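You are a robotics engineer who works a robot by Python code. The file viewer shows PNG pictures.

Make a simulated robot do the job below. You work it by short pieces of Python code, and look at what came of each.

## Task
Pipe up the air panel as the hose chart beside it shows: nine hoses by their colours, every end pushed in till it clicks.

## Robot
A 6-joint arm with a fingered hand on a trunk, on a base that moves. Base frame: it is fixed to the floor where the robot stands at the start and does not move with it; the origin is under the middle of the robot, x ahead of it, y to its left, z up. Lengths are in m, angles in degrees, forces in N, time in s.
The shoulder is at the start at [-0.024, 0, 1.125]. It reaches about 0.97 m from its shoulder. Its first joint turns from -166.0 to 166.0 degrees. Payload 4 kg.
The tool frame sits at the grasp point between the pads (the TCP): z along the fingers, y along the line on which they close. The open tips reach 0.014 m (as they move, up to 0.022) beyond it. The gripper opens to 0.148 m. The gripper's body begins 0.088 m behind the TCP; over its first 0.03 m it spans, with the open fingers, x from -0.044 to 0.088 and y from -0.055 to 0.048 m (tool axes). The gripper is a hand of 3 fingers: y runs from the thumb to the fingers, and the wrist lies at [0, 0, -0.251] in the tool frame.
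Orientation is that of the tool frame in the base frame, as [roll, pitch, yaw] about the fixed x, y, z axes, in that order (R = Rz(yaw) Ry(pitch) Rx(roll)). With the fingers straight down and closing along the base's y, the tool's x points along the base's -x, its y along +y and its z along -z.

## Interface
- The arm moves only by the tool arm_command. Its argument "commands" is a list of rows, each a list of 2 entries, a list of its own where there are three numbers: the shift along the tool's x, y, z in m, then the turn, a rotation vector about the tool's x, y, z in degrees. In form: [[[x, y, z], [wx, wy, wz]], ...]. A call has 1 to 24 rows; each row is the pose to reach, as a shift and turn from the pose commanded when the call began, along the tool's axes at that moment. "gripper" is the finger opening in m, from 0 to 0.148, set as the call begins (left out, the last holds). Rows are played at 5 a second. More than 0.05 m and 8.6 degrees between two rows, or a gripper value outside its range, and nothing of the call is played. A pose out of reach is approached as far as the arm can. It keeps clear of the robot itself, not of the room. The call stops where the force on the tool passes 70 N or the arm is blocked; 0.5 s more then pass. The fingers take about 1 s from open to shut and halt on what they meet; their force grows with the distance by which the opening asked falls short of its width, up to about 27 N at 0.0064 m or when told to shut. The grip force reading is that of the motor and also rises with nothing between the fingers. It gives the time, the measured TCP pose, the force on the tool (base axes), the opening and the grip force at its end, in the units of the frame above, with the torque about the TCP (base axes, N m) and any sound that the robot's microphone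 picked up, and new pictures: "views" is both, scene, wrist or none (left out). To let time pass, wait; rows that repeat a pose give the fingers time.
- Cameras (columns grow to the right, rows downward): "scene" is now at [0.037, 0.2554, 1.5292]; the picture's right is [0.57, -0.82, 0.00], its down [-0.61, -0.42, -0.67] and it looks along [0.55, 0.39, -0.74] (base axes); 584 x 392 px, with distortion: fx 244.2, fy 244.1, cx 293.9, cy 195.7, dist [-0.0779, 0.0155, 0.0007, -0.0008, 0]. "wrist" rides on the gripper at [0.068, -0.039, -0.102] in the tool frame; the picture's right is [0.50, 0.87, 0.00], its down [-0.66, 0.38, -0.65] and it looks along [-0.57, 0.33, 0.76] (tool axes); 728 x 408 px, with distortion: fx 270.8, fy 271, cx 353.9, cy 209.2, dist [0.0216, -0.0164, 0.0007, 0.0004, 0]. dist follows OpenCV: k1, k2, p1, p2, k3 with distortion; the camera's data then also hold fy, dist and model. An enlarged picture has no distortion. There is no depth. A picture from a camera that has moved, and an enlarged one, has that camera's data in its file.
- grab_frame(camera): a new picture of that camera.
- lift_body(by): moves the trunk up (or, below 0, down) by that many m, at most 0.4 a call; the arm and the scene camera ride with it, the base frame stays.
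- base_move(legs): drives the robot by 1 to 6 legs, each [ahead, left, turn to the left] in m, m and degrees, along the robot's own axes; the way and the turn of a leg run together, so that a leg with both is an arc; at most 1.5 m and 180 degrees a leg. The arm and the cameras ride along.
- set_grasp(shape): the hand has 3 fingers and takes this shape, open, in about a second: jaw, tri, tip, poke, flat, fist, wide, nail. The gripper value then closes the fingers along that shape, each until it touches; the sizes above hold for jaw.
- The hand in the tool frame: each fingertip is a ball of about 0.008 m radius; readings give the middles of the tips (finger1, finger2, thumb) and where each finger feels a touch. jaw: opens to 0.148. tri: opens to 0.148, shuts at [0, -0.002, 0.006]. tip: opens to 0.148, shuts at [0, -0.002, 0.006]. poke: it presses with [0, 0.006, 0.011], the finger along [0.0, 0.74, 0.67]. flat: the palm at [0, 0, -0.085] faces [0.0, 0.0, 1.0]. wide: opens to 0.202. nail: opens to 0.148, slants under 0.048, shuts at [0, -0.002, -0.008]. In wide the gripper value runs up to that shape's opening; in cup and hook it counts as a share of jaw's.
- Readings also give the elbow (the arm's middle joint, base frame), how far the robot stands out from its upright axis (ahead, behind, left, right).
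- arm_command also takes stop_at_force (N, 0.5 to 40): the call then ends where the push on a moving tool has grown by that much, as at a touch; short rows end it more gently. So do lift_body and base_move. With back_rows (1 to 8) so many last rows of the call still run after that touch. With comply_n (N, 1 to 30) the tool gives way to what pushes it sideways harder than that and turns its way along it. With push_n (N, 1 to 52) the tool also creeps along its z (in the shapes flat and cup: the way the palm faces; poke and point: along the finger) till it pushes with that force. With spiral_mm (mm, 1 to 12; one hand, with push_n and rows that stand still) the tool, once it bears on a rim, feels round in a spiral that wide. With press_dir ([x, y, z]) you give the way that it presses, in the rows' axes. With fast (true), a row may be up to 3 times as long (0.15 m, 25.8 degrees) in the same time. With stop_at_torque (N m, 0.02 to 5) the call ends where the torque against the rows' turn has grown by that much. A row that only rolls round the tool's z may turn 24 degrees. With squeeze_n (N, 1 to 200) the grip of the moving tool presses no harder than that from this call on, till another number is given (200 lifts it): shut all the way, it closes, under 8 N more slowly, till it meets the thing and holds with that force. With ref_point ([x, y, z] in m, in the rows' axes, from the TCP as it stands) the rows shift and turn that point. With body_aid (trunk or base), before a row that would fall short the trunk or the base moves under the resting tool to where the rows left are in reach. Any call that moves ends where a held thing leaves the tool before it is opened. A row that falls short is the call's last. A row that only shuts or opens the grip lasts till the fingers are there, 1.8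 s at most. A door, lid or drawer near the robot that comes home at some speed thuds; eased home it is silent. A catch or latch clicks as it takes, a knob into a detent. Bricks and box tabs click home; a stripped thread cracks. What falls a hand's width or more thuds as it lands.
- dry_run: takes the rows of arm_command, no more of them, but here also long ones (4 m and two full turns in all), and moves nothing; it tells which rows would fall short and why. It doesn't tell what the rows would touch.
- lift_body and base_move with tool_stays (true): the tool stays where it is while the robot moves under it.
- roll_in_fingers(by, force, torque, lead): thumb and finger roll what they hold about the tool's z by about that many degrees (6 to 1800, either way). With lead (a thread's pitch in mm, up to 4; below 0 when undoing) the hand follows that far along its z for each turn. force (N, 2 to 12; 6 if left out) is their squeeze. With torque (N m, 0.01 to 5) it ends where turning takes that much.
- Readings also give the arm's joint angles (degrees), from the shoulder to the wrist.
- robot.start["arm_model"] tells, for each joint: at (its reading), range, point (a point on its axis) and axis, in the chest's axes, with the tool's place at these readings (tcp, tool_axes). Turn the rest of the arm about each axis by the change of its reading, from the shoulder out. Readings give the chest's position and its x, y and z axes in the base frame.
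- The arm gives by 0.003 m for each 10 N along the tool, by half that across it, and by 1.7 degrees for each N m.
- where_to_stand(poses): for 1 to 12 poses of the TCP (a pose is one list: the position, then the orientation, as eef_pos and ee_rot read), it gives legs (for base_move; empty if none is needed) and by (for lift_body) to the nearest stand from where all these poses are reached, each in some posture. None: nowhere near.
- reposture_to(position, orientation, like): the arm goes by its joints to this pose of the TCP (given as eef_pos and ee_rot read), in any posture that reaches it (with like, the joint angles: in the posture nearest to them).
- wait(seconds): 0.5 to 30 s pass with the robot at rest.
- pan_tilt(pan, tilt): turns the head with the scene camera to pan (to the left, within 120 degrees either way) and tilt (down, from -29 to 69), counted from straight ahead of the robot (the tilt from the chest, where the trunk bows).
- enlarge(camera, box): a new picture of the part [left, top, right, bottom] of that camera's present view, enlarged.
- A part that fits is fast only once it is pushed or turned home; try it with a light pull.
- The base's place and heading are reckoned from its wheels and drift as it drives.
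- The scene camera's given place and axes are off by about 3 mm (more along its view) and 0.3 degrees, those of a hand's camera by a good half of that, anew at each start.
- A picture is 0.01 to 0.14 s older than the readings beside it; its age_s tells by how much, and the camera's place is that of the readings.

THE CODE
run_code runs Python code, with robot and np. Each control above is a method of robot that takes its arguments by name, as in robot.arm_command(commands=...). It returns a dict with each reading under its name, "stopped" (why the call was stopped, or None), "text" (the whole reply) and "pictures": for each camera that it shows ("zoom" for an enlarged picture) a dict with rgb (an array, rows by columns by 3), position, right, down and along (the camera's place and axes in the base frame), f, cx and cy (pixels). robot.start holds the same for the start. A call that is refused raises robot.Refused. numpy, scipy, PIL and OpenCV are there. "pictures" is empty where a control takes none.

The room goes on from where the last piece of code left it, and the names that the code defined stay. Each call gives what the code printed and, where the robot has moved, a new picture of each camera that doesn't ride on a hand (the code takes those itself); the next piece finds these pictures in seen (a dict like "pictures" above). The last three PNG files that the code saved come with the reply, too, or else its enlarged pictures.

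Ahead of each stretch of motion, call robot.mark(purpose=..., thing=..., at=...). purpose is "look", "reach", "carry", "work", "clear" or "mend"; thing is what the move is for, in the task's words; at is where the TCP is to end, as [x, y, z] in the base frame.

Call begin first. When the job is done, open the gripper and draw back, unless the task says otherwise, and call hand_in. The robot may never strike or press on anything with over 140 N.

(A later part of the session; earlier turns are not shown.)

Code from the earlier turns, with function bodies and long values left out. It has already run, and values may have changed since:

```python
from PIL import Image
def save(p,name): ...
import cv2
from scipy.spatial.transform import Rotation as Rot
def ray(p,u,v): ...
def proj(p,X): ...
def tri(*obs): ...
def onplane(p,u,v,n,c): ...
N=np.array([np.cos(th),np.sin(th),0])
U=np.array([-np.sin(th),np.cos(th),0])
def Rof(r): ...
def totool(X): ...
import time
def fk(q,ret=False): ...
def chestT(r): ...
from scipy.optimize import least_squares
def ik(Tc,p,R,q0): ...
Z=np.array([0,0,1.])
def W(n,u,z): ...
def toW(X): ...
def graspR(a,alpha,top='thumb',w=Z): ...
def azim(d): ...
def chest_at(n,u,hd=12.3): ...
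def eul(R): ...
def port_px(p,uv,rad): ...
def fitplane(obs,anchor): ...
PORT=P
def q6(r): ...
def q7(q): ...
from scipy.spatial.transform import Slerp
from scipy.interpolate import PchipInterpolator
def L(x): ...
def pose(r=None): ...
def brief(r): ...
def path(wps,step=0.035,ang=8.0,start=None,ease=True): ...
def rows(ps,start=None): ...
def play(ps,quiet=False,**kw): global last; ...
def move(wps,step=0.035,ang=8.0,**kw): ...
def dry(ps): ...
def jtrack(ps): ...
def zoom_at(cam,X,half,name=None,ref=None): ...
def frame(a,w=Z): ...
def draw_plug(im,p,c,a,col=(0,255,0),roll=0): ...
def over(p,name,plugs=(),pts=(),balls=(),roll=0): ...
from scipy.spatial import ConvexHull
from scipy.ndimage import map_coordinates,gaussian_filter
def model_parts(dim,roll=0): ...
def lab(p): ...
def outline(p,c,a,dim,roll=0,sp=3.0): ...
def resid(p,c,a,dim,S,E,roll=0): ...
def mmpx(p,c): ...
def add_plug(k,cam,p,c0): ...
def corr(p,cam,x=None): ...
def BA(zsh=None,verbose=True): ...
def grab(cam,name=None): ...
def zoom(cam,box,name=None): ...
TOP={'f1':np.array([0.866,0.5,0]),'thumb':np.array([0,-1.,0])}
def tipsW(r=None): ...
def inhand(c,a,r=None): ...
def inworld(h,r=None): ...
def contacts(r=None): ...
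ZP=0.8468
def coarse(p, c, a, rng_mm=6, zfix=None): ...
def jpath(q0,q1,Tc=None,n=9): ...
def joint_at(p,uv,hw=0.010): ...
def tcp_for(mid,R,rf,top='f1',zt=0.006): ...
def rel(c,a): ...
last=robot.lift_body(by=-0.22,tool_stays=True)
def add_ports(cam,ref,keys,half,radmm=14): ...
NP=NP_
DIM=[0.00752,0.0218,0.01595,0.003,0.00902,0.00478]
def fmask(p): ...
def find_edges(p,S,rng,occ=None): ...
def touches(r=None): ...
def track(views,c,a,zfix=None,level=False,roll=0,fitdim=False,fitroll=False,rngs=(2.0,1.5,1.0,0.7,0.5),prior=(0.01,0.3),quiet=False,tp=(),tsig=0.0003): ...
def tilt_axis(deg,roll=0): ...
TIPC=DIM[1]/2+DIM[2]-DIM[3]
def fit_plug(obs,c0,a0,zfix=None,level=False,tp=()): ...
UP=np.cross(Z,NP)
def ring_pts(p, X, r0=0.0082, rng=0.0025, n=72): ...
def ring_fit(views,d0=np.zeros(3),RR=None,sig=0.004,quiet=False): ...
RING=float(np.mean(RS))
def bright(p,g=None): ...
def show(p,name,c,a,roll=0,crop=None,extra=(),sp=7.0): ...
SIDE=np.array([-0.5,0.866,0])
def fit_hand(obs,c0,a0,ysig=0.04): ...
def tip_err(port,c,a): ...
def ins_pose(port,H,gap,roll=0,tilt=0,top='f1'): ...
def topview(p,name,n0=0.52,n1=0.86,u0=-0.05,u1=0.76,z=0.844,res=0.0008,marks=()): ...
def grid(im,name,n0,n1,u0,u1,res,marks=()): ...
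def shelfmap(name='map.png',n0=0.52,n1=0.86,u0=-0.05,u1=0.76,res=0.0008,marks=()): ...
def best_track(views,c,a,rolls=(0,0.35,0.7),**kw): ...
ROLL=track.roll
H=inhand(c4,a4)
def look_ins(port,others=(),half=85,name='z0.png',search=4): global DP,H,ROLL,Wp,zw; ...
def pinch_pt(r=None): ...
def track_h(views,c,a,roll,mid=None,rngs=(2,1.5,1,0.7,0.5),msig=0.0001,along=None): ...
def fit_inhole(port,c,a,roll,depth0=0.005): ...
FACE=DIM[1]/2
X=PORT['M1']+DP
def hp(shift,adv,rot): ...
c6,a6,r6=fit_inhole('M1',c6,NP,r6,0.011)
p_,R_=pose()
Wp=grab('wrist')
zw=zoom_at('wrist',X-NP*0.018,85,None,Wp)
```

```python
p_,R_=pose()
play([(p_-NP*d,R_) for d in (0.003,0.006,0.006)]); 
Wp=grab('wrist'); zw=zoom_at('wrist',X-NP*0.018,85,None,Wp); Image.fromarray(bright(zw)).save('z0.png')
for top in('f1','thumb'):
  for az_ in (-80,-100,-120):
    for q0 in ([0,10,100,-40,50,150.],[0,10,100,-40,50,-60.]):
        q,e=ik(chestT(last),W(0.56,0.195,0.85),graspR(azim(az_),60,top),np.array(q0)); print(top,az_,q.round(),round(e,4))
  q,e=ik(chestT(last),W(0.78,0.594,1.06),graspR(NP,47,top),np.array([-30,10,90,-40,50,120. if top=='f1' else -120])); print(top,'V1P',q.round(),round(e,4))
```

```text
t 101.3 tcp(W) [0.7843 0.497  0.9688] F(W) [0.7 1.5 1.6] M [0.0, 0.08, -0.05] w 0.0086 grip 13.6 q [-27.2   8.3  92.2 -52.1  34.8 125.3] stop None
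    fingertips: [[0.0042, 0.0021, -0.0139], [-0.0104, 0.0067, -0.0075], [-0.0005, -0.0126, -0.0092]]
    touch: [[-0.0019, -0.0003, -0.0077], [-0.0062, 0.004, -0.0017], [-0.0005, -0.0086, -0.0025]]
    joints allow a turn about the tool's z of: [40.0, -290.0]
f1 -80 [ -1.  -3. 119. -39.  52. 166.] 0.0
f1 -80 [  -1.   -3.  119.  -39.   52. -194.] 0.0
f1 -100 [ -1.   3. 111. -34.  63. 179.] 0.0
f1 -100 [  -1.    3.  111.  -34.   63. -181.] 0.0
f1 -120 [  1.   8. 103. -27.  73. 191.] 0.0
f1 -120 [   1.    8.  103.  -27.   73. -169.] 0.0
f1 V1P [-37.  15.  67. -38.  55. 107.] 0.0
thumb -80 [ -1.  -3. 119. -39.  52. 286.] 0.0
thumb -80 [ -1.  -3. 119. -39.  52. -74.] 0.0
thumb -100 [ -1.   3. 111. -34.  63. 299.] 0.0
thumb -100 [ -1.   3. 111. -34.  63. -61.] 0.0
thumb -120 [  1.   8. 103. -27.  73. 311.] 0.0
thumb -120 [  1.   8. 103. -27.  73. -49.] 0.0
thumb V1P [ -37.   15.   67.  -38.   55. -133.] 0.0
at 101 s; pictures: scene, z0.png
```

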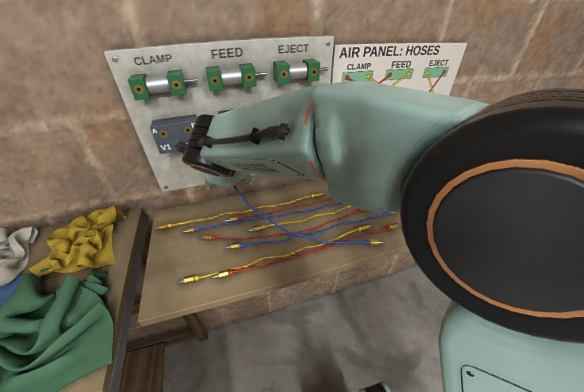

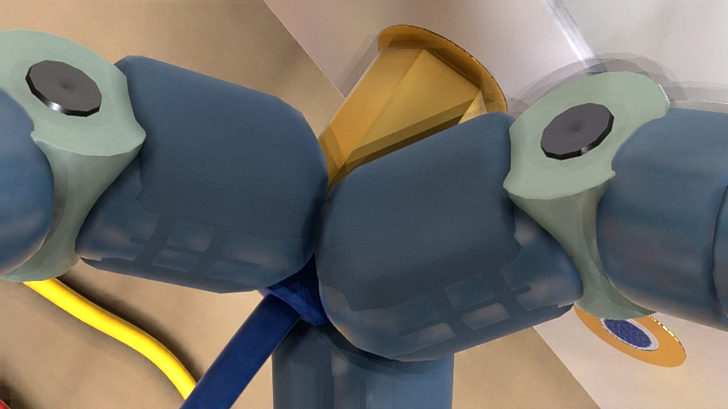

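```python
p_,R_=pose()
play([(p_-NP*d,R_) for d in (0.002,0.004,0.004)],stop_at_force=4)
Wp=grab('wrist'); zw=zoom_at('wrist',X-NP*0.018,85,None,Wp); Image.fromarray(bright(zw)).save('z0.png')
Sp=grab('scene'); zs1=zoom_at('scene',W(0.56,0.185,ZP),49,None,Sp)
cb,ab=best_track([zs1],coarse(zs1,W(0.56,0.185,ZP),azim(-100),6,ZP),azim(-100),zfix=ZP,level=True,rngs=(2,1.5,1,1)); show(zs1,'z1.png',cb,ab,track.roll)
FI={'f1':(0,1,2),'thumb':(2,0,1)}; SIDES={'f1':np.array([-0.5,0.866,0]),'thumb':np.array([1.,0,0])}
def use(top):
    global CT,SIDE
    CT=top; SIDE=SIDES[top]
def pinch_mid(r=None):
    t=tipsW(r); i=FI[CT]; return (t[i[1]]+t[i[2]])/2
def rel(c,a):
    p_,R_=pose(); A=frame(a,R_@(TOP[CT]-np.array([0,0,1.]))); T=last.get('touch') or [None]*3
    print('tips C,A,B (along,side,up) mm',[(np.array([(tipsW()[i]-c)@v for v in A])*1e3).round(1).tolist() for i in FI[CT]],'alpha',np.degrees(np.arccos(a@R_[:,2])).round(1))
    print('touch',[(np.array([(p_+R_@np.array(T[i])-c)@v for v in A])*1e3).round(1).tolist() if (T[i] is not None and not isinstance(T[i],str) and len(T[i])==3) else None for i in FI[CT]])
def ins_pose(port,H,gap,roll=0,tilt=0):
    w0=Rot.from_rotvec(NP*np.radians(roll)).apply(Z); axis=tilt_axis(tilt,roll)
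    at=H[1]; st=SIDE-at*(SIDE@at); st/=np.linalg.norm(st); wt=np.cross(at,st)
    if wt@(TOP[CT]-np.array([0,0,1.]))<0: wt=-wt
    w=w0-axis*(w0@axis); w/=np.linalg.norm(w)
    R=np.stack([axis,np.cross(w,axis),w],1)@np.stack([at,np.cross(wt,at),wt],1).T
    X=PORT[port] if isinstance(port,str) else port
    return X-NP*(gap+DIM[3])-axis*TIPC-R@H[0],R
def pick_pose(c,a,alpha,zmid=0.8485,back=0.0196,yaw=0,roll=0):
    a=Rot.from_euler('z',yaw,degrees=True).apply(a); w=Rot.from_rotvec(a*np.radians(roll)).apply(Z)
    R=graspR(a,alpha,CT,w); mid=c-back*a; mid[2]=zmid
    return tcp_for(mid,R,0.0185,CT,-0.008),R,mid
use('thumb')
pg,Rg,mid=pick_pose(cb,ab,58)
def jrows(wq,step=0.04,ang=8.0):
    # rows along a smooth joint path through the given postures
    Tc=chestT(last); Q=np.array([q6(last)]+list(wq)); p0,R0=pose(); T0=Tc@fk(Q[0])
    s=np.r_[0,np.cumsum(np.abs(np.diff(Q,axis=0)).max(1)+1e-3)]; F=PchipInterpolator(s,Q)
    return [Tc@fk(F(x)) for x in np.linspace(0,s[-1],40)]
p_,R_=pose(); p1=p_-NP*0.05+Z*0.03
qa,_=ik(chestT(last),p1,R_,q6(last)); qb,e=ik(chestT(last),pg+Z*0.035,Rg,np.array([0,3,110,-34,60,-60.])); print(qa.round(),qb.round(),e); jpath(qa,qb)
```

```text
t 102.5 tcp(W) [0.7818 0.4972 0.9688] F(W) [-1.9  1.  -0.3] M [-0.02, 0.04, 0.01] w 0.0059 grip 14.2 q [-27.3   8.1  92.5 -52.2  34.9 125.5] stop stopped in row 3: the force on the tool changed by as much as was asked; the commanded pose now lies on the row's line, as far along as the tool got
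    fingertips: [[0.0048, 0.0036, -0.0134], [-0.0089, 0.0058, -0.0077], [-0.0005, -0.0126, -0.0069]]
    touch: [[-0.0018, 0.0012, -0.007], [-0.0051, 0.0038, -0.0027], [0.0012, -0.0061, -0.0014]]
    joints allow a turn about the tool's z of: [40.0, -290.0]
    stopped in row 3: the force on the tool changed by as much as was asked; the commanded pose now lies on the row's line, as far along as the tool got
plug [0.5621 0.1925 0.8468] az -106.5 el 0.0 roll 18.0 n 64 med 0.53 score 40.0
[-31.   0.  99. -53.  39. 127.] [ -2.   4. 105. -32.  72. -57.] 2.565612028382347e-09
0.0 [0.7318 0.4976 0.9988] max n 0.726 min z 0.999
0.12 [0.7267 0.4501 0.976 ] max n 0.722 min z 0.974
0.25 [0.7159 0.4043 0.9552] max n 0.713 min z 0.953
0.38 [0.6999 0.3609 0.9368] max n 0.698 min z 0.936
0.5 [0.6793 0.3205 0.9207] max n 0.682 min z 0.922
0.62 [0.6547 0.2838 0.9071] max n 0.661 min z 0.913
0.75 [0.6267 0.2513 0.8961] max n 0.636 min z 0.905
0.88 [0.5963 0.2232 0.8876] max n 0.607 min z 0.894
1.0 [0.5643 0.1998 0.8816] max n 0.602 min z 0.885
at 102 s; pictures: scene, z0.png, z1.png
```

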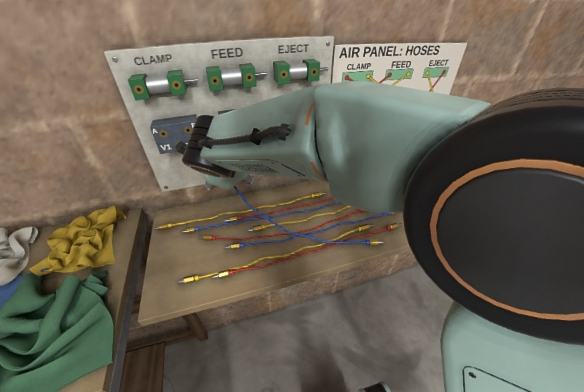

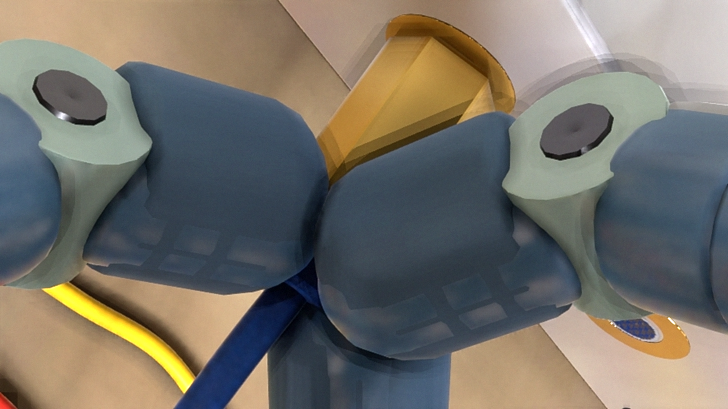

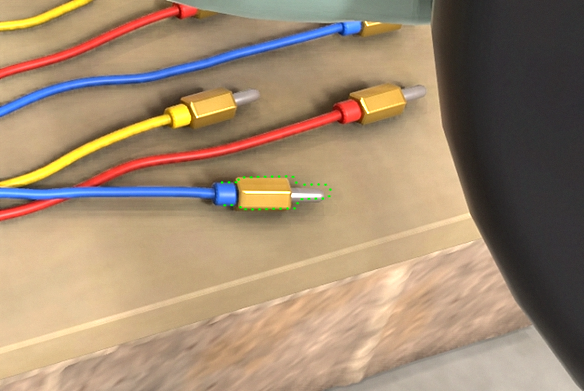

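```python
p_,R_=pose(); p1=p_-NP*0.06+Z*0.06
robot.mark(purpose='clear',thing='blue hose end in manifold port 1',at=L(p1))
move([(p_-NP*0.012+Z*0.008,R_),(p1,R_)],step=0.02,gripper=0.021,squeeze_n=200,quiet=True)
robot.mark(purpose='reach',thing='free end of the blue hose from manifold port 1',at=L(pg))
last=robot.reposture_to(position=L(pg+Z*0.03),orientation=L(eul(Rg)),like=q7(qb)); brief(last)
def look_pick(c,a,name='z0.png',search=5,half=100):
    global Wp,zw,ROLL
    Wp=grab('wrist','w.png'); zw=zoom_at('wrist',c,half,None,Wp)
    c,a=best_track([zw],coarse(zw,c,a,search,ZP),a,zfix=ZP,level=True,rngs=(2,1.5,1,0.7,0.5)); ROLL=track.roll; show(zw,name,c,a,ROLL); rel(c,a); return c,a
c1,a1=look_pick(cb,ab)
```

```text
t 107.7 tcp(W) [0.5635 0.1999 0.8778] F(W) [-0.1 -0.2 -0.1] M [0.01, 0.01, -0.04] w 0.0206 grip 0.1 q [ -1.9   4.1 105.5 -32.5  71.1 -56.9] stop None
    fingertips: [[0.0155, 0.0086, -0.0085], [-0.0165, 0.0091, -0.0083], [-0.0001, -0.0192, -0.0074]]
plug [0.5613 0.1961 0.8468] az -108.7 el -0.0 roll -22.0 n 140 med 0.24 score 116.0
tips C,A,B (along,side,up) mm [[8.1, 1.1, 47.4], [-15.6, -15.2, 33.5], [-17.0, 16.7, 33.4]] alpha 58.1
touch [None, None, None]
at 108 s; pictures: scene, w.png, z0.png
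```

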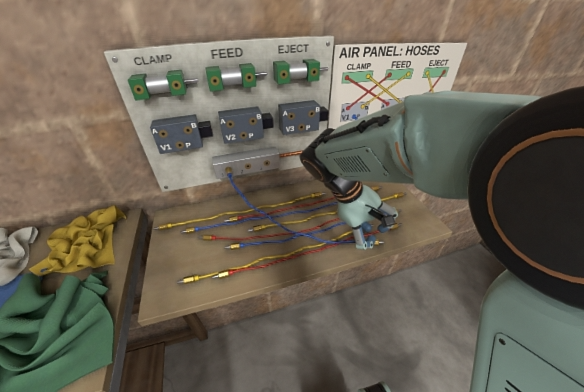

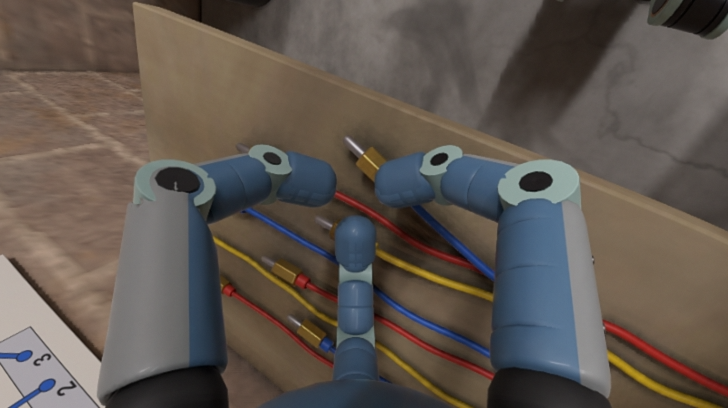

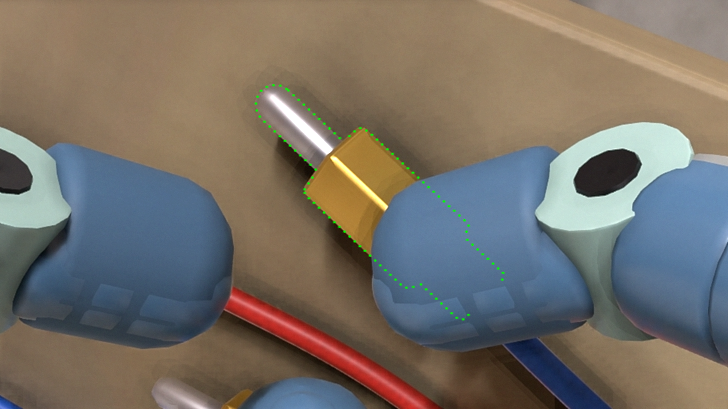

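```python
def descend(c,a,alpha,side=0.0,back=0.0196,**kw):
    pg,Rg,mid=pick_pose(c,a,alpha,zmid=0.8455,back=back,**kw); pg=pg+frame(a)[1]*side
    move([(pg+Z*0.018,Rg),(pg+Z*0.008,Rg),(pg,Rg)],step=0.006,stop_at_force=3); rel(c,a)
print(toW(frame(a1)[1]))
descend(c1,a1,58,side=-0.003)
c1,a1=look_pick(c1,a1,search=0)
```

```text
[ 0.9471 -0.321   0.    ]
t 109.8 tcp(W) [0.562  0.2038 0.8481] F(W) [0.7 1.1 2.6] M [0.07, -0.07, 0.03] w 0.0204 grip 0.1 q [ -2.4   6.3 107.5 -32.8  68.3 -52.9] stop stopped in row 7: the force on the tool changed by as much as was asked; the commanded pose now lies on the row's line, as far along as the tool got
    fingertips: [[0.0155, 0.0086, -0.0085], [-0.0165, 0.0091, -0.0083], [-0.0001, -0.0192, -0.0074]]
    joints allow a turn about the tool's z of: [220.0, -120.0]
    stopped in row 7: the force on the tool changed by as much as was asked; the commanded pose now lies on the row's line, as far along as the tool got
tips C,A,B (along,side,up) mm [[5.0, -1.6, 17.7], [-19.1, -17.3, 4.0], [-19.7, 14.6, 3.6]] alpha 58.2
touch [None, None, None]
plug [0.5617 0.1972 0.8468] az -105.6 el 0.0 roll -10.0 n 55 med 1.31 score 18.0
tips C,A,B (along,side,up) mm [[6.0, -1.8, 17.7], [-18.9, -16.4, 4.2], [-17.7, 15.6, 3.4]] alpha 58.2
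touch [None, None, None]
at 110 s; pictures: scene, w.png, z0.png
```

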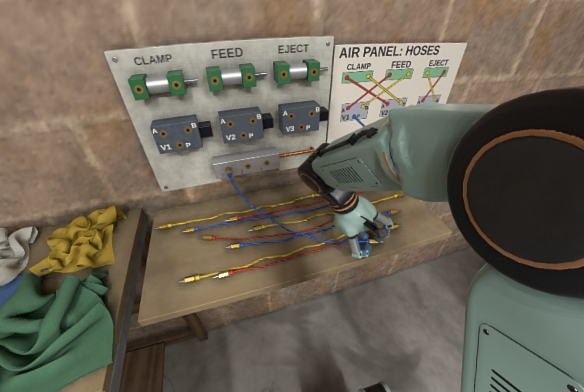

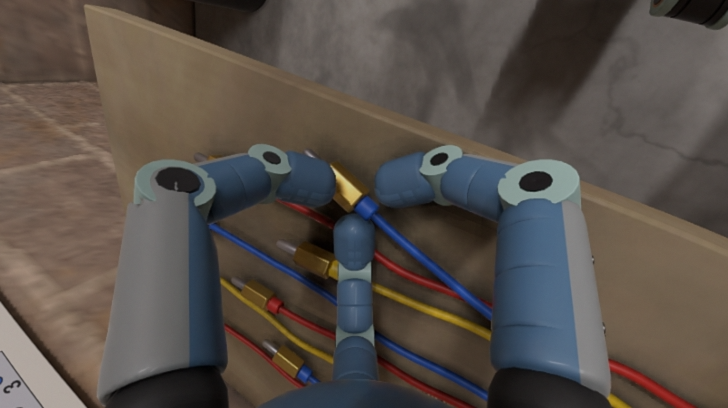

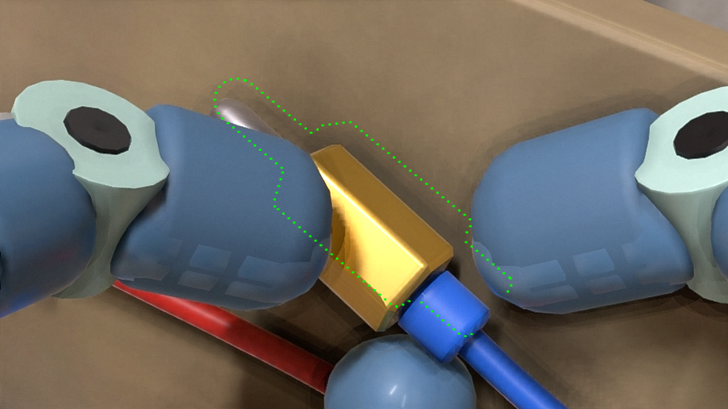

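```python
c1,a1=look_pick(c1,a1,search=5)
```

```text
plug [0.566  0.1962 0.8468] az -108.8 el -0.0 roll 63.0 n 161 med 0.14 score 132.0
tips C,A,B (along,side,up) mm [[6.5, -6.0, 17.7], [-17.5, -21.8, 4.0], [-18.1, 10.2, 3.6]] alpha 58.2
touch [None, None, None]
at 110 s; pictures: w.png, z0.png
```

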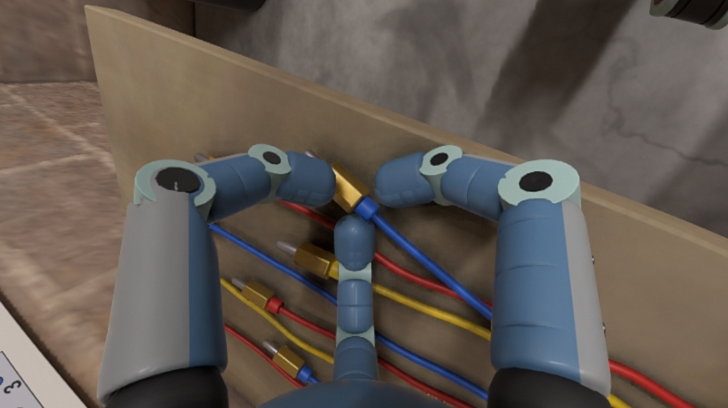

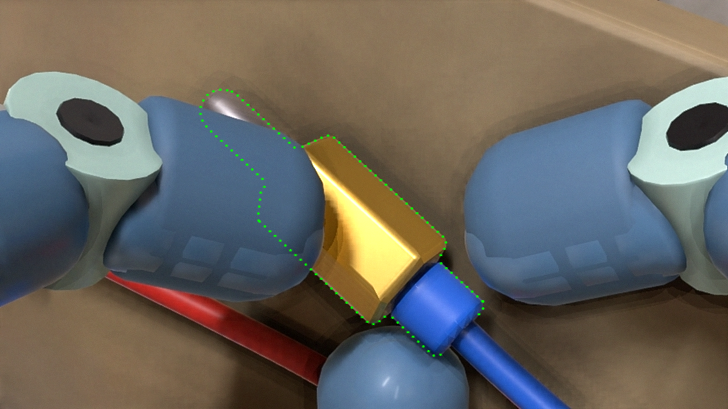

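```python
def close_lift(c,a,lift=0.03,fix=True):
    global H
    p_,R_=pose(); A=frame(a); m=pinch_mid()-c; d=-A[1]*(m@A[1])*0.8+a*np.clip(-0.0185-m@a,-0.003,0.003)*0.7
    if fix and np.linalg.norm(d)>0.002: play([(p_+d*0.6+Z*0.001,R_),(p_+d,R_)],quiet=True); p_,R_=pose()
    play([(p_-Z*0.0015,R_)]*4,gripper=0.0,squeeze_n=5); rel(c,a); H=inhand(c,a)
    p_,R_=pose()
    if lift: play([(p_+Z*d,R_) for d in np.array([0.13,0.4,0.73,1])*lift]); 
def look_hand(name='z0.png',scene=True,search=4,half=85):
    global Wp,zw,zs1,H,ROLL
    c,a=inworld(H); Wp=grab('wrist'); zw=zoom_at('wrist',c,half,None,Wp); vs=[zw]
    if search: c=coarse(zw,c,a,search)
    c,a=best_track(vs,c,a,rngs=(2,1.5,1,0.7,0.5))
    if scene:
        zs1=zoom_at('scene',c,40); c,a=best_track([zw,zs1],c,a,rolls=(track.roll,),rngs=(2,1.5,1,0.7,0.5)); show(zs1,'z1.png',c,a,track.roll)
    ROLL=track.roll; H=inhand(c,a); rel(c,a); show(zw,name,c,a,ROLL); return c,a
close_lift(c1,a1)
c,a=look_hand()
```

```text
t 112.1 tcp(W) [0.5672 0.2032 0.8481] F(W) [-0.1  1.1  2.9] M [0.01, 0.02, 0.02] w 0.0112 grip 4.8 q [ -2.3   7.  106.6 -32.8  68.4 -53.1] stop None
    mean force: [0.63, 0.9, 3.22]
    fingertips: [[0.0123, 0.0061, -0.0077], [-0.0095, 0.0048, -0.0085], [-0.0001, -0.0116, -0.0093]]
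    touch: [[0.0083, 0.0032, -0.0008], [-0.004, 0.006, -0.0018], [0.0026, -0.0073, -0.0028]]
    joints allow a turn about the tool's z of: [220.0, -120.0]
tips C,A,B (along,side,up) mm [[-2.1, -1.0, 15.3], [-16.2, -13.5, 4.6], [-15.7, 8.3, 6.0]] alpha 58.1
touch [[-2.3, -3.7, 7.5], [-10.1, -9.4, 0.3], [-13.1, 2.8, -0.3]]
t 113.3 tcp(W) [0.5671 0.2049 0.8773] F(W) [ 0.5 -0.3 -0.5] M [0.01, 0.01, 0.01] w 0.01 grip 4.8 q [ -2.3   4.9 104.4 -31.9  72.2 -55.5] stop None
    fingertips: [[0.0107, 0.0046, -0.0091], [-0.0098, 0.0035, -0.0088], [-0.0003, -0.0112, -0.0099]]
    touch: [[0.0056, 0.0058, -0.0032], [-0.0041, 0.0055, -0.0017], [0.0038, -0.0051, -0.0025]]
    joints allow a turn about the tool's z of: [220.0, -110.0]
plug [0.5561 0.2044 0.896 ] az -148.8 el 46.1 roll 31.0 n 95 med 0.21 score 66.0
plug [0.556  0.2044 0.8961] az -149.2 el 46.4 roll 30.0 n 114 med 0.25 score 73.0
tips C,A,B (along,side,up) mm [[-7.9, 7.5, 3.8], [-16.2, -7.6, -4.7], [-24.6, 5.6, 8.5]] alpha 109.9
touch [[-13.6, 5.7, -4.7], [-21.5, -1.9, -5.9], [-26.2, 5.0, -0.6]]
at 113 s; pictures: scene, z1.png, z0.png
```

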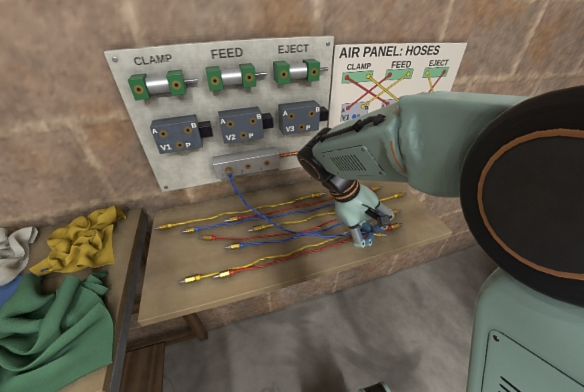

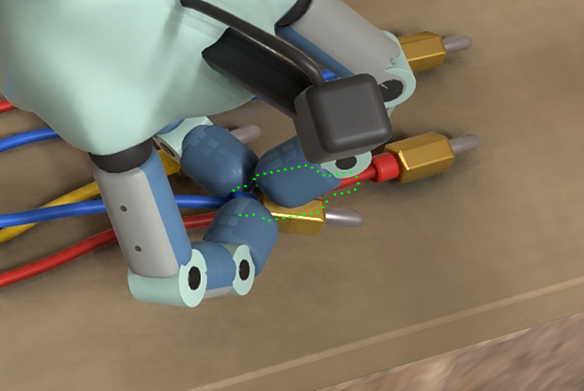

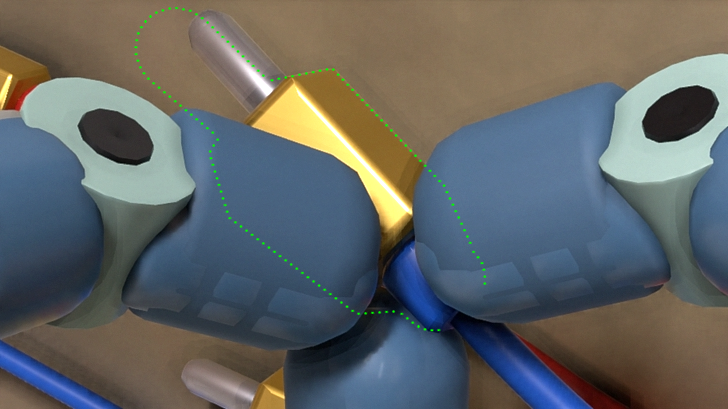

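```python
from scipy.optimize import minimize
def outline(p,c,a,dim,roll=0,sp=3.0):
    A=np.stack(frame(a),1); parts=model_parts(dim,roll); uv=[proj(p,c+P@A.T) for P in parts]; H_=[ConvexHull(x) for x in uv]; S=[]
    xc=(p['position']-c)@a; order={3:0,1:1,0:2,2:3}; planes=[-dim[1]/2-dim[4],-dim[1]/2,dim[1]/2]
    def occl(j,k):
        oj,ok=order[j],order[k]; pl=planes[min(oj,ok)] if abs(oj-ok)==1 else np.mean(planes[min(oj,ok):max(oj,ok)])
        return (xc>pl)==(oj>ok)
    for k in range(3):
        vs=H_[k].vertices; acc=0; oc=[j for j in range(4) if j!=k and occl(j,k)]
        for i in range(len(vs)):
            i0,i1=vs[i],vs[(i+1)%len(vs)]; d=uv[k][i1]-uv[k][i0]; l=np.linalg.norm(d)
            if l<1e-6: continue
            nr=np.array([d[1],-d[0]])/l
            while acc<l:
                t=acc/l; x=uv[k][i0]+t*d; acc+=sp
                if all((H_[j].equations@np.r_[x,1]).max()>1.5 for j in oc): S.append((k,i0,i1,t,*x,*nr))
            acc-=l
    return np.array(S)
def chroma(p):
    if '_ch' not in p:
        im=cv2.GaussianBlur(np.asarray(p['rgb']).astype('float32'),(0,0),1.0)+2; s=im.sum(2)
        p['_ch']=np.stack([(im[...,0]-im[...,2])/s*100,(im[...,0]-im[...,1])/s*100,np.log(s)*10],-1)
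    return p['_ch']
def find_edges(p,S,rng,occ=None):
    l=chroma(p); m=fmask(p); h,w=m.shape; t=np.arange(-rng-1,rng+1.01,0.5); xs=S[:,4,None]+S[:,6,None]*t; ys=S[:,5,None]+S[:,7,None]*t
    v=np.stack([map_coordinates(l[...,i],[ys,xs],order=1,mode='nearest') for i in range(3)],-1); dv=v[:,4:]-v[:,:-4]; tt=t[2:-2]
    gall=np.sqrt(dv[...,0]**2+dv[...,1]**2+(0.6*dv[...,2])**2)
    ghex=np.maximum(-dv[...,0],0)+0.15*np.abs(dv[...,2])
    gnip=np.maximum(dv[...,0],0)+0.5*np.abs(dv[...,2])
    g=np.where(S[:,0,None]==0,ghex,np.where(S[:,0,None]==2,gnip,gall))
    j=(g*np.exp(-0.5*(tt/(1.2*rng))**2)).argmax(1); ar=np.arange(len(S)); gm=g[ar,j]
    wv=np.maximum(g-0.7*gm[:,None],0)*(np.abs(tt-tt[j][:,None])<=1.5); off=(wv*tt).sum(1)/(wv.sum(1)+1e-9)
    ok=(gm>np.where(S[:,0]==2,1.0,3.0))&(j>0)&(j<len(tt)-1)&(S[:,4]>3)&(S[:,5]>3)&(S[:,4]<w-4)&(S[:,5]<h-4)
    E=S[:,4:6]+S[:,6:8]*off[:,None]
    at=lambda P,M:M[np.clip(np.round(P[:,1]).astype(int),0,h-1),np.clip(np.round(P[:,0]).astype(int),0,w-1)]
    ok&=~(at(E,m)|at(E-3*S[:,6:8],m)); cin=at(E-3*S[:,6:8],l[...,0])
    ok&=~((S[:,0]==0)&(cin<17))&~((S[:,0]==2)&(cin>17))
    return S[ok],E[ok]
def region_init(p,c,a,pin,rollz=0,span=(25,18),ret=False):
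    # search hinge angles about the pinch; score the brass area and the nipple's edges
    l=chroma(p); fm=fmask(p); ds=3
    brass=((l[...,0]>22)&(l[...,1]<24)&(l[...,1]>2))[::ds,::ds]; fmd=fm[::ds,::ds]
    wgt=np.where(fmd,0.0,np.where(brass,1.0,-1.0)); A0=frame(a); al0=(c-pin)@a
    gx=cv2.Sobel(cv2.GaussianBlur(l,(0,0),2.0),cv2.CV_32F,1,0)/8; gy=cv2.Sobel(cv2.GaussianBlur(l,(0,0),2.0),cv2.CV_32F,0,1)/8
    parts=model_parts(DIM,rollz); k=mmpx(p,c); h,w=fm.shape; off0=c-pin-al0*a
    def un(x):
        aa=A0[0]+A0[2]*np.tan(np.radians(x[0]))+A0[1]*np.tan(np.radians(x[1])); aa/=np.linalg.norm(aa)
        return pin+off0+aa*al0+(p['right']*x[2]+p['down']*x[3])*1e-3,aa
    def score(x):
        cc,aa=un(x); A=np.stack(frame(aa),1); uv=proj(p,cc+parts[0]@A.T)/ds
        M=np.zeros(wgt.shape,'uint8'); cv2.fillConvexPoly(M,cv2.convexHull(np.round(uv*8).astype('int32')),1,8,3)
        s=(wgt*M).sum()*ds*ds/k**2
        q=proj(p,np.array([cc+aa*(FACE+0.002),cc+aa*TIPC])); d=(q[1]-q[0]); d/=np.linalg.norm(d); nr=np.array([-d[1],d[0]]); rr=DIM[3]*1e3*mmpx(p,cc+aa*0.02)
        P=[(q[0]+(q[1]-q[0])*t+sg*nr*rr,sg*nr) for t in np.linspace(0,1,8) for sg in (1,-1)]+[(q[1]+rr*(d*np.cos(t)+nr*np.sin(t)),d*np.cos(t)+nr*np.sin(t)) for t in np.linspace(-1.2,1.2,8)]
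        X=np.array([x_[0] for x_ in P]); Nn=np.array([x_[1] for x_ in P]); xi=np.clip(X[:,0].round().astype(int),0,w-1); yi=np.clip(X[:,1].round().astype(int),0,h-1)
        g=gx[yi,xi]*Nn[:,:1]+gy[yi,xi]*Nn[:,1:]; e=np.minimum(np.maximum(g[:,0],0)+0.5*np.abs(g[:,2]),1.2)*~fm[yi,xi]
        return s+2.0*e.sum()-0.3*(x[2]**2+x[3]**2)-0.004*(x[0]**2+x[1]**2)
    cand=sorted([(score(x),x) for x in [np.array([p_,y_,dx,dy],float) for p_ in np.arange(-span[0],span[0]+1,6) for y_ in (-span[1]/2,0,span[1]/2) for dx in (-3,0,3) for dy in (-3,0,3)]],key=lambda z:-z[0])
    rs=[minimize(lambda x:-score(x),x,method='Nelder-Mead',options=dict(initial_simplex=x+np.r_[np.zeros((1,4)),np.diag([4,4,1.5,1.5])],maxfev=200,xatol=0.1,fatol=0.2)) for _,x in cand[:4]]
    b=min(rs,key=lambda r:r.fun); return un(b.x)
def nail_mid(r=None):
    r=r or last; T=r.get('touch'); i=FI[CT]; p_,R_=pose(r)
    if T and all(T[j] is not None and not isinstance(T[j],str) and len(T[j])==3 for j in i[1:]): return p_+R_@((np.array(T[i[1]])+np.array(T[i[2]]))/2)
    return pinch_mid(r)+R_@(np.array([0,0,0.0075])-0.002*TOP[CT])
def refine(views,c,a,roll,pin=None,rngs=(1.2,0.9,0.7,0.5),dsig=0.0004,quiet=False):
    c_0,a_0=c.copy(),a.copy(); vd=(c-views[0]['position']); vd/=np.linalg.norm(vd)
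    for rg in rngs:
        D=[find_edges(p,outline(p,c,a,DIM,roll),max(2.0,round(rg*mmpx(p,c)))) for p in views]
        a0,s0,w0=frame(a); c0=c; r0=roll
        def un(x):
            aa=a0+s0*x[3]*0.03+w0*x[4]*0.03; return c0+x[:3]*1e-3,aa/np.linalg.norm(aa),r0+x[5]*0.1
        def f(x):
            cc,aa,rr=un(x); o=[resid(p,cc,aa,DIM,S,E,rr) for p,(S,E) in zip(views,D) if len(S)]
            o=[np.sign(e)*np.sqrt(np.log1p(e**2)) for e in o]; ex=[(cc-c_0)/0.01,(aa-a_0)/0.15,x[5:]*0.1]
            if pin is not None: ex.append([((cc-0.013*aa-pin)@vd)/dsig])
            return np.concatenate(o+ex)
        s=least_squares(f,np.zeros(6),max_nfev=25); c,a,roll=un(s.x)
    e=np.concatenate([resid(p,c,a,DIM,S,E,roll) for p,(S,E) in zip(views,D) if len(S)])
    return np.exp(-0.5*(e/0.7)**2).sum(),c,a,roll,len(e),np.median(np.abs(e)),((c-0.013*a-pin)@vd if pin is not None else 0)
def fit_held(views,c,a,search=True,verbose=False):
    global ROLL
    pin=nail_mid()
    if search: c,a=region_init(views[0],c,a,pin)
    res=sorted([refine(views,c,a,r0,pin) for r0 in (0,0.26,0.52,0.79)],key=lambda r:-r[0])
    for s,cc,aa,ro,n,md,dd in res[:(4 if verbose else 1)]:
        print('plug',toW(cc),'az',np.degrees(np.arctan2(aa@U,aa@N)).round(1),'el',np.degrees(np.arcsin(aa[2])).round(1),'roll',(np.degrees(ro)%60).round(),'n',n,'med',md.round(2),'score',s.round(),'depth vs pinch',round(dd*1e3,1))
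    ROLL=res[0][3]; return res[0][1],res[0][2]
a=Rof(last)@(np.sin(np.radians(55))*TOP[CT]+np.cos(np.radians(55))*np.array([0,0,1.])); c=nail_mid()+0.013*a
zw=zoom_at('wrist',c,85,None,Wp); t0=time.time()
c,a=fit_held([zw],c,a,verbose=True); rel(c,a); show(zw,'z0.png',c,a,ROLL); show(zs1,'z1.png',c,a,ROLL); print(time.time()-t0)
c,a=fit_held([zw,zs1],c,a,search=False,verbose=True); rel(c,a)
```

```text
plug [0.5642 0.1953 0.8758] az -109.1 el -8.3 roll 19.0 n 188 med 0.42 score 119.0 depth vs pinch 0.3
plug [0.5642 0.1953 0.8758] az -109.1 el -8.3 roll 19.0 n 188 med 0.42 score 119.0 depth vs pinch 0.3
plug [0.5642 0.1953 0.8758] az -109.1 el -8.3 roll 42.0 n 185 med 0.34 score 117.0 depth vs pinch 0.2
plug [0.5644 0.1951 0.8759] az -109.7 el -9.1 roll 8.0 n 177 med 0.49 score 116.0 depth vs pinch 0.2
tips C,A,B (along,side,up) mm [[-8.0, -0.1, 14.9], [-19.3, -11.3, 4.0], [-18.6, 9.3, 4.5]] alpha 49.8
touch [[-7.8, -4.2, 5.3], [-16.5, -6.1, -1.2], [-15.5, 3.6, -2.2]]
4.983867168426514
plug [0.5649 0.1943 0.8746] az -109.6 el -9.0 roll 5.0 n 236 med 0.4 score 169.0 depth vs pinch 1.8
plug [0.5643 0.1952 0.8756] az -109.2 el -8.2 roll 42.0 n 239 med 0.6 score 145.0 depth vs pinch 0.5
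plug [0.5643 0.1951 0.8754] az -109.2 el -8.1 roll 19.0 n 242 med 0.64 score 139.0 depth vs pinch 0.8
plug [0.5643 0.1951 0.8754] az -109.2 el -8.1 roll 19.0 n 240 med 0.64 score 139.0 depth vs pinch 0.7
tips C,A,B (along,side,up) mm [[-9.0, -1.2, 15.8], [-20.1, -12.4, 4.8], [-19.6, 8.1, 5.3]] alpha 49.1
touch [[-8.6, -5.3, 6.2], [-17.3, -7.3, -0.4], [-16.3, 2.5, -1.3]]
at 113 s; pictures: z0.png, z1.png
```

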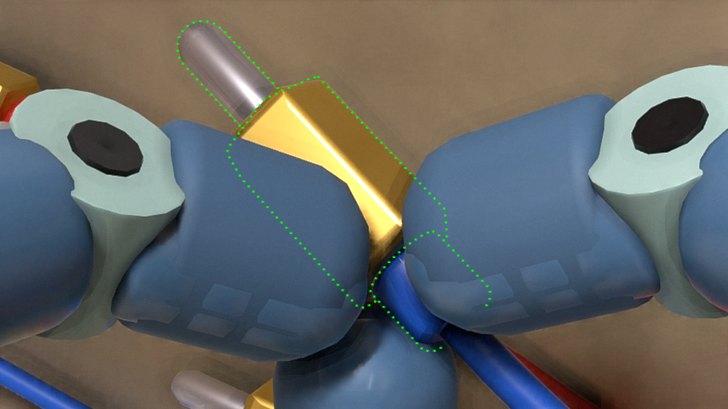

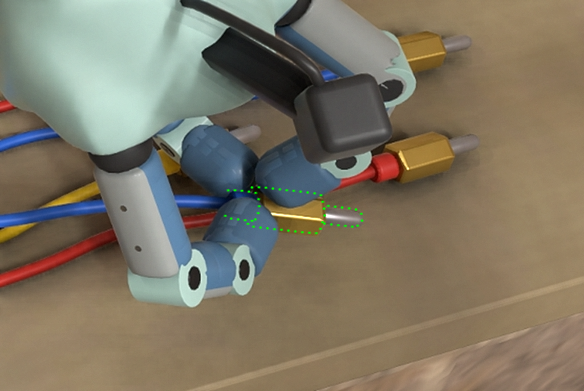

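```python
H=inhand(c,a); DP=W(-0.0018,-0.001,-0.001)
def alpha_of(H): return np.degrees(np.arccos(H[1][2]))
def carry(port,vias,gap=0.012,hand=47,roll=0,step=0.035,ang=7.5,go=True,thing=None):
    pe,Re=ins_pose(PORT[port]+DP,H,gap,roll=roll,tilt=float(np.clip(alpha_of(H)-hand,-3,12))); p_,R_=pose(); Rm=Slerp([0,1],Rot.from_matrix([R_,Re]))
    ps=path([(v,Rm(s).as_matrix()) for v,s in vias]+[(pe-NP*0.03,Re),(pe,Re)],step=step,ang=ang); jtrack(ps)
    if not go: dry(ps); return ps
    robot.mark(purpose='carry',thing=thing or f'hose end to port {port}',at=L(pe+NP*(gap+0.016)))
    play(ps+[ps[-1]]); return ps
def look_ins(port,others=(),half=85,name='z0.png',search=True):
    global Wp,zw,DP,H,ROLL
    Wp=grab('wrist','w.png'); c,a=inworld(H); zw=zoom_at('wrist',c+a*0.01,half,None,Wp)
    vs=[(k,zoom_at('wrist',PORT[k]+DP,61,None,Wp)) for k in (port,)+tuple(others)]
    DP=ring_fit(vs,DP)
    c,a=fit_held([zw],c,a,search=search); H=inhand(c,a); rel(c,a); tip_err(port,c,a)
    im=show(zw,None,c,a,ROLL)
    for t in np.linspace(0,6.28,40): 
        u,v=proj(zw,PORT[port]+DP+RING*(UP*np.cos(t)+Z*np.sin(t))); cv2.circle(im,(int(u),int(v)),1,(255,0,255),-1)
    Image.fromarray(im).save(name); return c,a
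carry('V1P',[(W(0.61,0.30,0.99),0.35),(W(0.67,0.50,1.06),0.85)],thing='blue hose end to V1 port P')
c,a=look_ins('V1P')
```

```text
q min [ -42.   -7.   74.  -48.   53. -130.] max [ -4.  10. 104. -33.  75. -57.] maxstep [3. 4. 4. 3. 3. 7.]
t 117.5 tcp(W) [0.7548 0.5892 1.054 ] F(W) [-0.1 -0.8  0.3] M [-0.01, -0.01, 0.01] w 0.0097 grip 5.0 q [ -38.2   10.4   74.4  -39.4   52.8 -130.9] stop None
    fingertips: [[0.0107, 0.0046, -0.0091], [-0.0098, 0.0035, -0.0088], [-0.0003, -0.0112, -0.0099]]
    touch: [[0.0047, 0.0058, -0.0027], [-0.0042, 0.0063, -0.0028], [0.0031, -0.0053, -0.0032]]
    joints allow a turn about the tool's z of: [300.0, -40.0]
panel offset mm [-2.3  0.7 -0.8] [('V1P', 72)] rms 0.04
plug [0.7635 0.59   1.0525] az -1.0 el -0.5 roll 9.0 n 179 med 0.47 score 119.0 depth vs pinch 0.9
tips C,A,B (along,side,up) mm [[-7.3, -0.6, 16.3], [-17.9, -11.9, 4.9], [-17.6, 8.6, 5.4]] alpha 46.9
touch [[-6.9, -4.0, 7.4], [-14.6, -5.8, -0.6], [-15.3, 3.1, -0.9]]
tip gap 0.0113 left -0.005 up -0.0054
at 117 s; pictures: scene, w.png, z0.png
```

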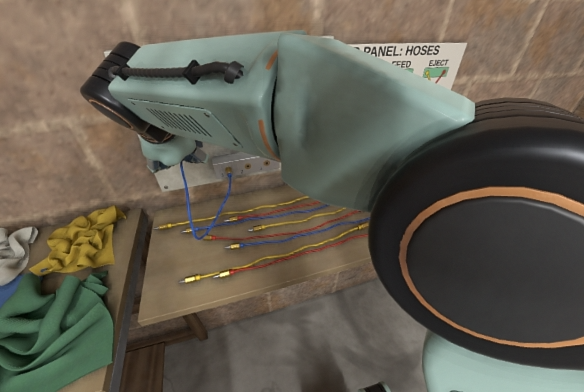

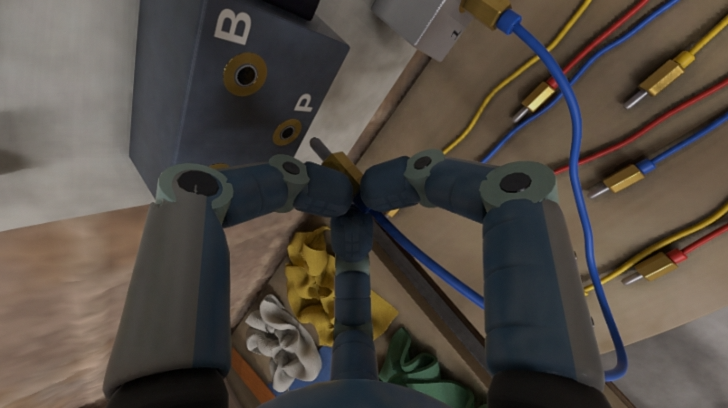

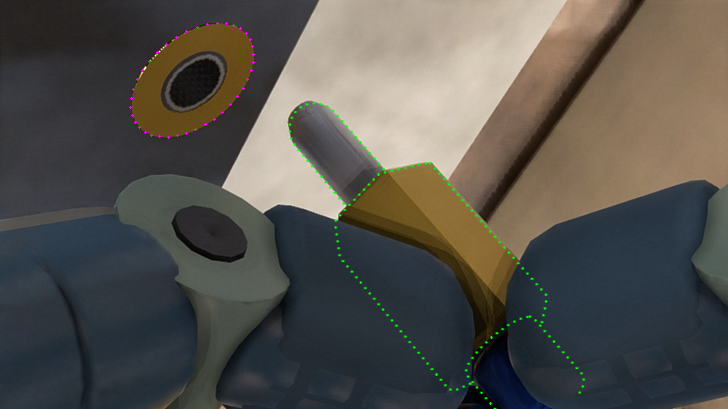

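```python
CMD=pose()
def rows(ps,start=None):
    p0,R0=start or CMD
    return [[L(R0.T@(p-p0)),L(np.degrees(Rot.from_matrix(R0.T@R).as_rotvec()))] for p,R in ps]
import re
def play(ps,quiet=False,**kw):
    global last,CMD
    while ps:
        k=len(ps) if len(ps)<=24 else min(24,(len(ps)+1)//2); cur=ps[:k]; ps=ps[k:]
        last=robot.arm_command(commands=rows(cur),**kw)
        if last['stopped']:
            m=re.search(r'row (\d+)',last['stopped']); i=int(m.group(1))-1 if m else len(cur)-1
            if "on the row's line" in last['stopped']:
                A=([CMD]+cur)[i]; B=cur[i]; d=B[0]-A[0]; s=((pose()[0]-A[0])@d)/(d@d) if d@d>1e-10 else 1
                CMD=(A[0]+d*s,Slerp([0,1],Rot.from_matrix([A[1],B[1]]))(np.clip(s,0,1)).as_matrix())
            else: CMD=pose()
            break
        CMD=(np.array(cur[-1][0]),cur[-1][1])
        if 'push_n' in kw or 'comply_n' in kw or 'fell short' in last['text']: CMD=(pose()[0],CMD[1])
    if not quiet: brief(last); print('    off cmd mm',(toW(pose()[0]-CMD[0])*1e3).round(1),'deg',np.degrees(toW(Rot.from_matrix(pose()[1]@CMD[1].T).as_rotvec())).round(1))
    return last
def move(wps,step=0.035,ang=8.0,**kw): return play(path(wps,step,ang,start=CMD),**kw)
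def repost(p,R,q):
    global last,CMD
    last=robot.reposture_to(position=L(p),orientation=L(eul(R)),like=q7(q)); CMD=(np.array(p),R); brief(last)
    print('    off cmd mm',(toW(pose()[0]-CMD[0])*1e3).round(1))
def brief(r):
    print('t',r['clock'],'tcp',toW(r['eef_pos']),'F',toW(r['ft_force']).round(1),'w',r['gripper_width'],'grip',r['grasp_force'],'q',q6(r).round(),'| '+r['stopped'][:60] if r['stopped'] else '')
    known=('clock','eef_pos','ee_rot','ft_force','moment','gripper_width','grasp_force','shape','joint angles','elbow','trunk travel','robot x','stands out','chest','head pan','fingertips','touch','joints allow','stopped in','mean force')
    for l in r['text'].split('\n'):
        if not l.startswith(known): print('   !!',l)
e=c+a*TIPC-(PORT['V1P']+DP); p_,R_=CMD; d=-e-NP*(0.004+DIM[3])
robot.mark(purpose='work',thing='blue hose end into V1 port P',at=L(p_+d+NP*0.02))
play([(p_+d*0.5,R_),(p_+d,R_),(p_+d,R_)])
c,a=look_ins('V1P',search=False)
```

```text
t 118.5 tcp [0.7616 0.5945 1.0593] F [0.1 0.3 0. ] w 0.0089 grip 4.9 q [ -38.   12.   71.  -39.   54. -132.] 
    off cmd mm [-0.5  0.3 -0.1] deg [ 0.1  0.  -0. ]
panel offset mm [-1.6  0.6 -2. ] [('V1P', 65)] rms 0.04
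plug [0.7707 0.5943 1.0587] az 0.2 el 1.8 roll 21.0 n 189 med 0.74 score 98.0 depth vs pinch -0.1
tips C,A,B (along,side,up) mm [[-7.1, 0.5, 15.7], [-17.2, -10.7, 4.3], [-17.6, 9.9, 5.3]] alpha 49.2
touch [[-7.1, -3.9, 6.3], [-15.4, -4.3, -0.5], [-14.0, 4.4, -1.1]]
tip gap 0.0048 left 0.0 up 0.003
at 118 s; pictures: scene, w.png, z0.png
```

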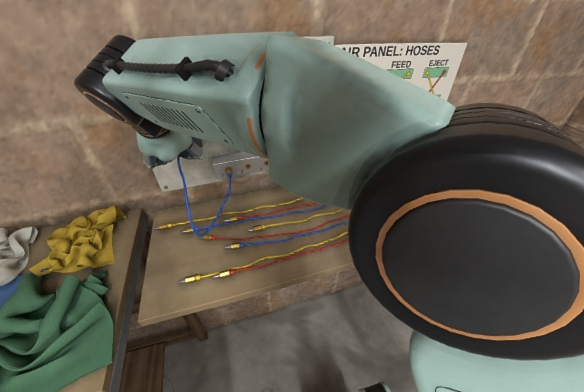

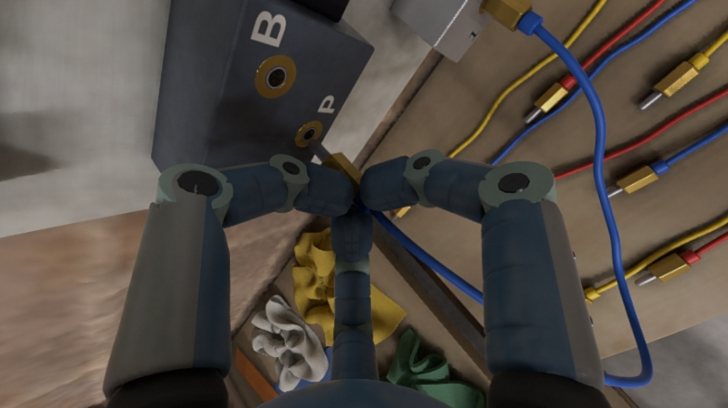

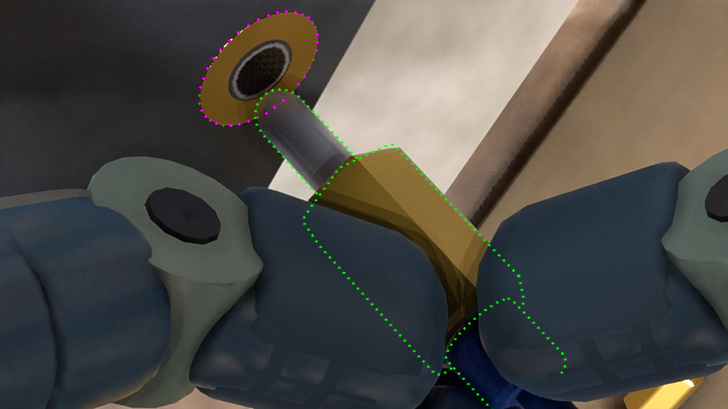

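```python
def enter(port,dl=0,du=0,total=0.017,f=4):
    p_,R_=CMD; p1=p_+UP*dl+Z*du; n=int(np.ceil(total/0.002))
    play([(p1+NP*d,R_) for d in np.linspace(0.001,total,n)],stop_at_force=f)
    c,a=inworld(H); tip_err(port,c,a); return c,a
def fit_inhole(port,a,roll,depth0=0.010,name='z0.png'):
    global zw,Wp
    X=PORT[port]+DP; Wp=grab('wrist'); zw=zoom_at('wrist',X-NP*0.014,85,None,Wp); a0=a.copy(); A=frame(a0); res=[]
    def un(x):
        aa=a0+A[1]*x[0]*0.03+A[2]*x[1]*0.03; aa/=np.linalg.norm(aa); return X+aa*(x[2]*1e-3-FACE-DIM[2]),aa,x[3]*0.1
    for d0 in (depth0-0.003,depth0,depth0+0.003):
        x=np.array([0,0,d0*1e3,roll*10])
        for rg in (2.5,1.5,1,0.6):
            cc,aa,rr=un(x); S=outline(zw,cc,aa,DIM,rr,4.0); mp=model_parts(DIM,rr)
            along=np.array([mp[int(s[0])][int(s[1])][0]*(1-s[3])+mp[int(s[0])][int(s[2])][0]*s[3] for s in S])
            S=S[(S[:,0]!=2)|(along<FACE+DIM[2]-x[2]*1e-3-0.003)]; S,E=find_edges(zw,S,max(2,round(rg*mmpx(zw,cc))))
            if len(S)<5: break
            def f(x):
                cc,aa,rr=un(x); e=resid(zw,cc,aa,DIM,S,E,rr); return np.r_[np.sign(e)*np.sqrt(np.log1p(e**2)),x[:2]*0.5,(x[3]-roll*10)*0.3]
            x=least_squares(f,x,max_nfev=20).x
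        if len(S)>=5: res.append((np.exp(-0.5*resid(zw,*un(x)[:2],DIM,S,E,un(x)[2])**2).sum(),x))
    s,x=max(res,key=lambda r:r[0]); cc,aa,rr=un(x); print('depth mm',x[2].round(1),'tilt left',np.degrees(aa@UP).round(1),'up',np.degrees(aa[2]).round(1),'score',s.round())
    show(zw,name,cc,aa,rr); rel(cc,aa); return cc,aa,x[2]*1e-3
c,a=enter('V1P',0,-0.0012)
c6,a6,dep=fit_inhole('V1P',a,0.1)
```

```text
t 120.7 tcp [0.7739 0.5941 1.0589] F [ 1.3 -0.8 -0.2] w 0.0098 grip 4.7 q [ -37.   14.   68.  -38.   54. -134.] | stopped in row 9: the force on the tool changed by as much a
    off cmd mm [0.  0.  0.7] deg [-0.  0.  0.]
tip gap -0.0075 left -0.0003 up 0.0026
depth mm 9.4 tilt left -3.9 up 3.1 score 58.0
tips C,A,B (along,side,up) mm [[-8.4, -2.1, 18.7], [-19.0, -14.2, 7.7], [-20.4, 7.0, 8.7]] alpha 50.7
touch [[-9.0, -5.2, 9.4], [-16.8, -6.8, 2.3], [-17.8, 0.9, 2.8]]
at 121 s; pictures: scene, z0.png
```

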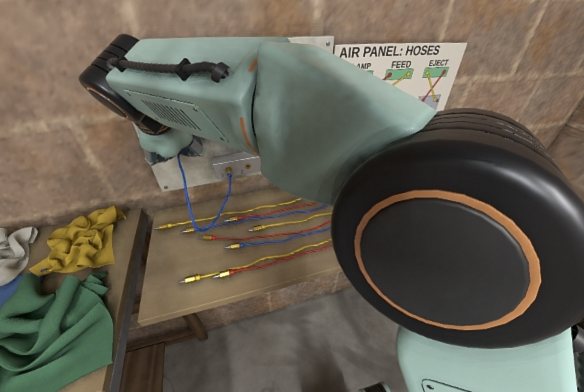

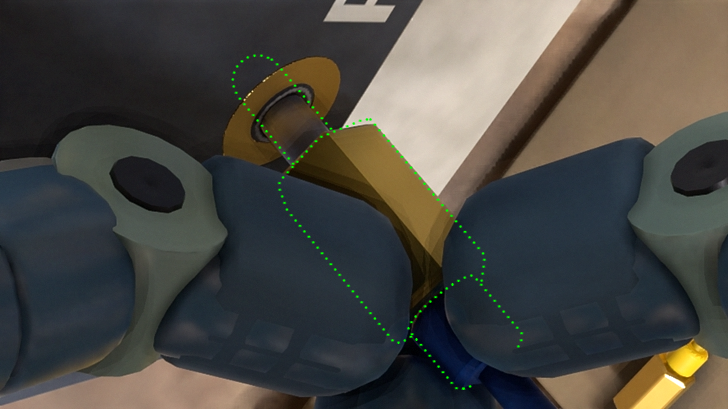

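```python
p_,R_=CMD
play([(p_+NP*d-Z*z_,R_) for d,z_ in ((0.002,0),(0.004,0.001),(0.005,0.003),(0.0055,0.005),(0.0055,0.005))],stop_at_force=12)
c6,a6,dep=fit_inhole('V1P',NP,0.1,0.012); print(toW(tipsW()-(PORT['V1P']+DP)))
```

```text
t 121.9 tcp [0.7763 0.5957 1.0565] F [-4.7 -1.1  2.8] w 0.0099 grip 5.8 q [ -37.   14.   68.  -38.   54. -134.] 
    off cmd mm [-3.1  1.7  3.3] deg [ 0.1 -0.1  0. ]
depth mm 10.9 tilt left -3.2 up 9.1 score 62.0
tips C,A,B (along,side,up) mm [[-7.8, 0.2, 19.0], [-18.8, -12.6, 7.8], [-18.8, 9.2, 9.9]] alpha 56.6
touch [[-7.0, -3.7, 9.5], [-13.8, -5.5, 3.1], [-14.7, 4.3, 3.5]]
[[-0.0362 -0.0103  0.0023]
 [-0.0352  0.0115  0.0042]
 [-0.0264  0.002   0.015 ]]
at 122 s; pictures: scene, z0.png
```

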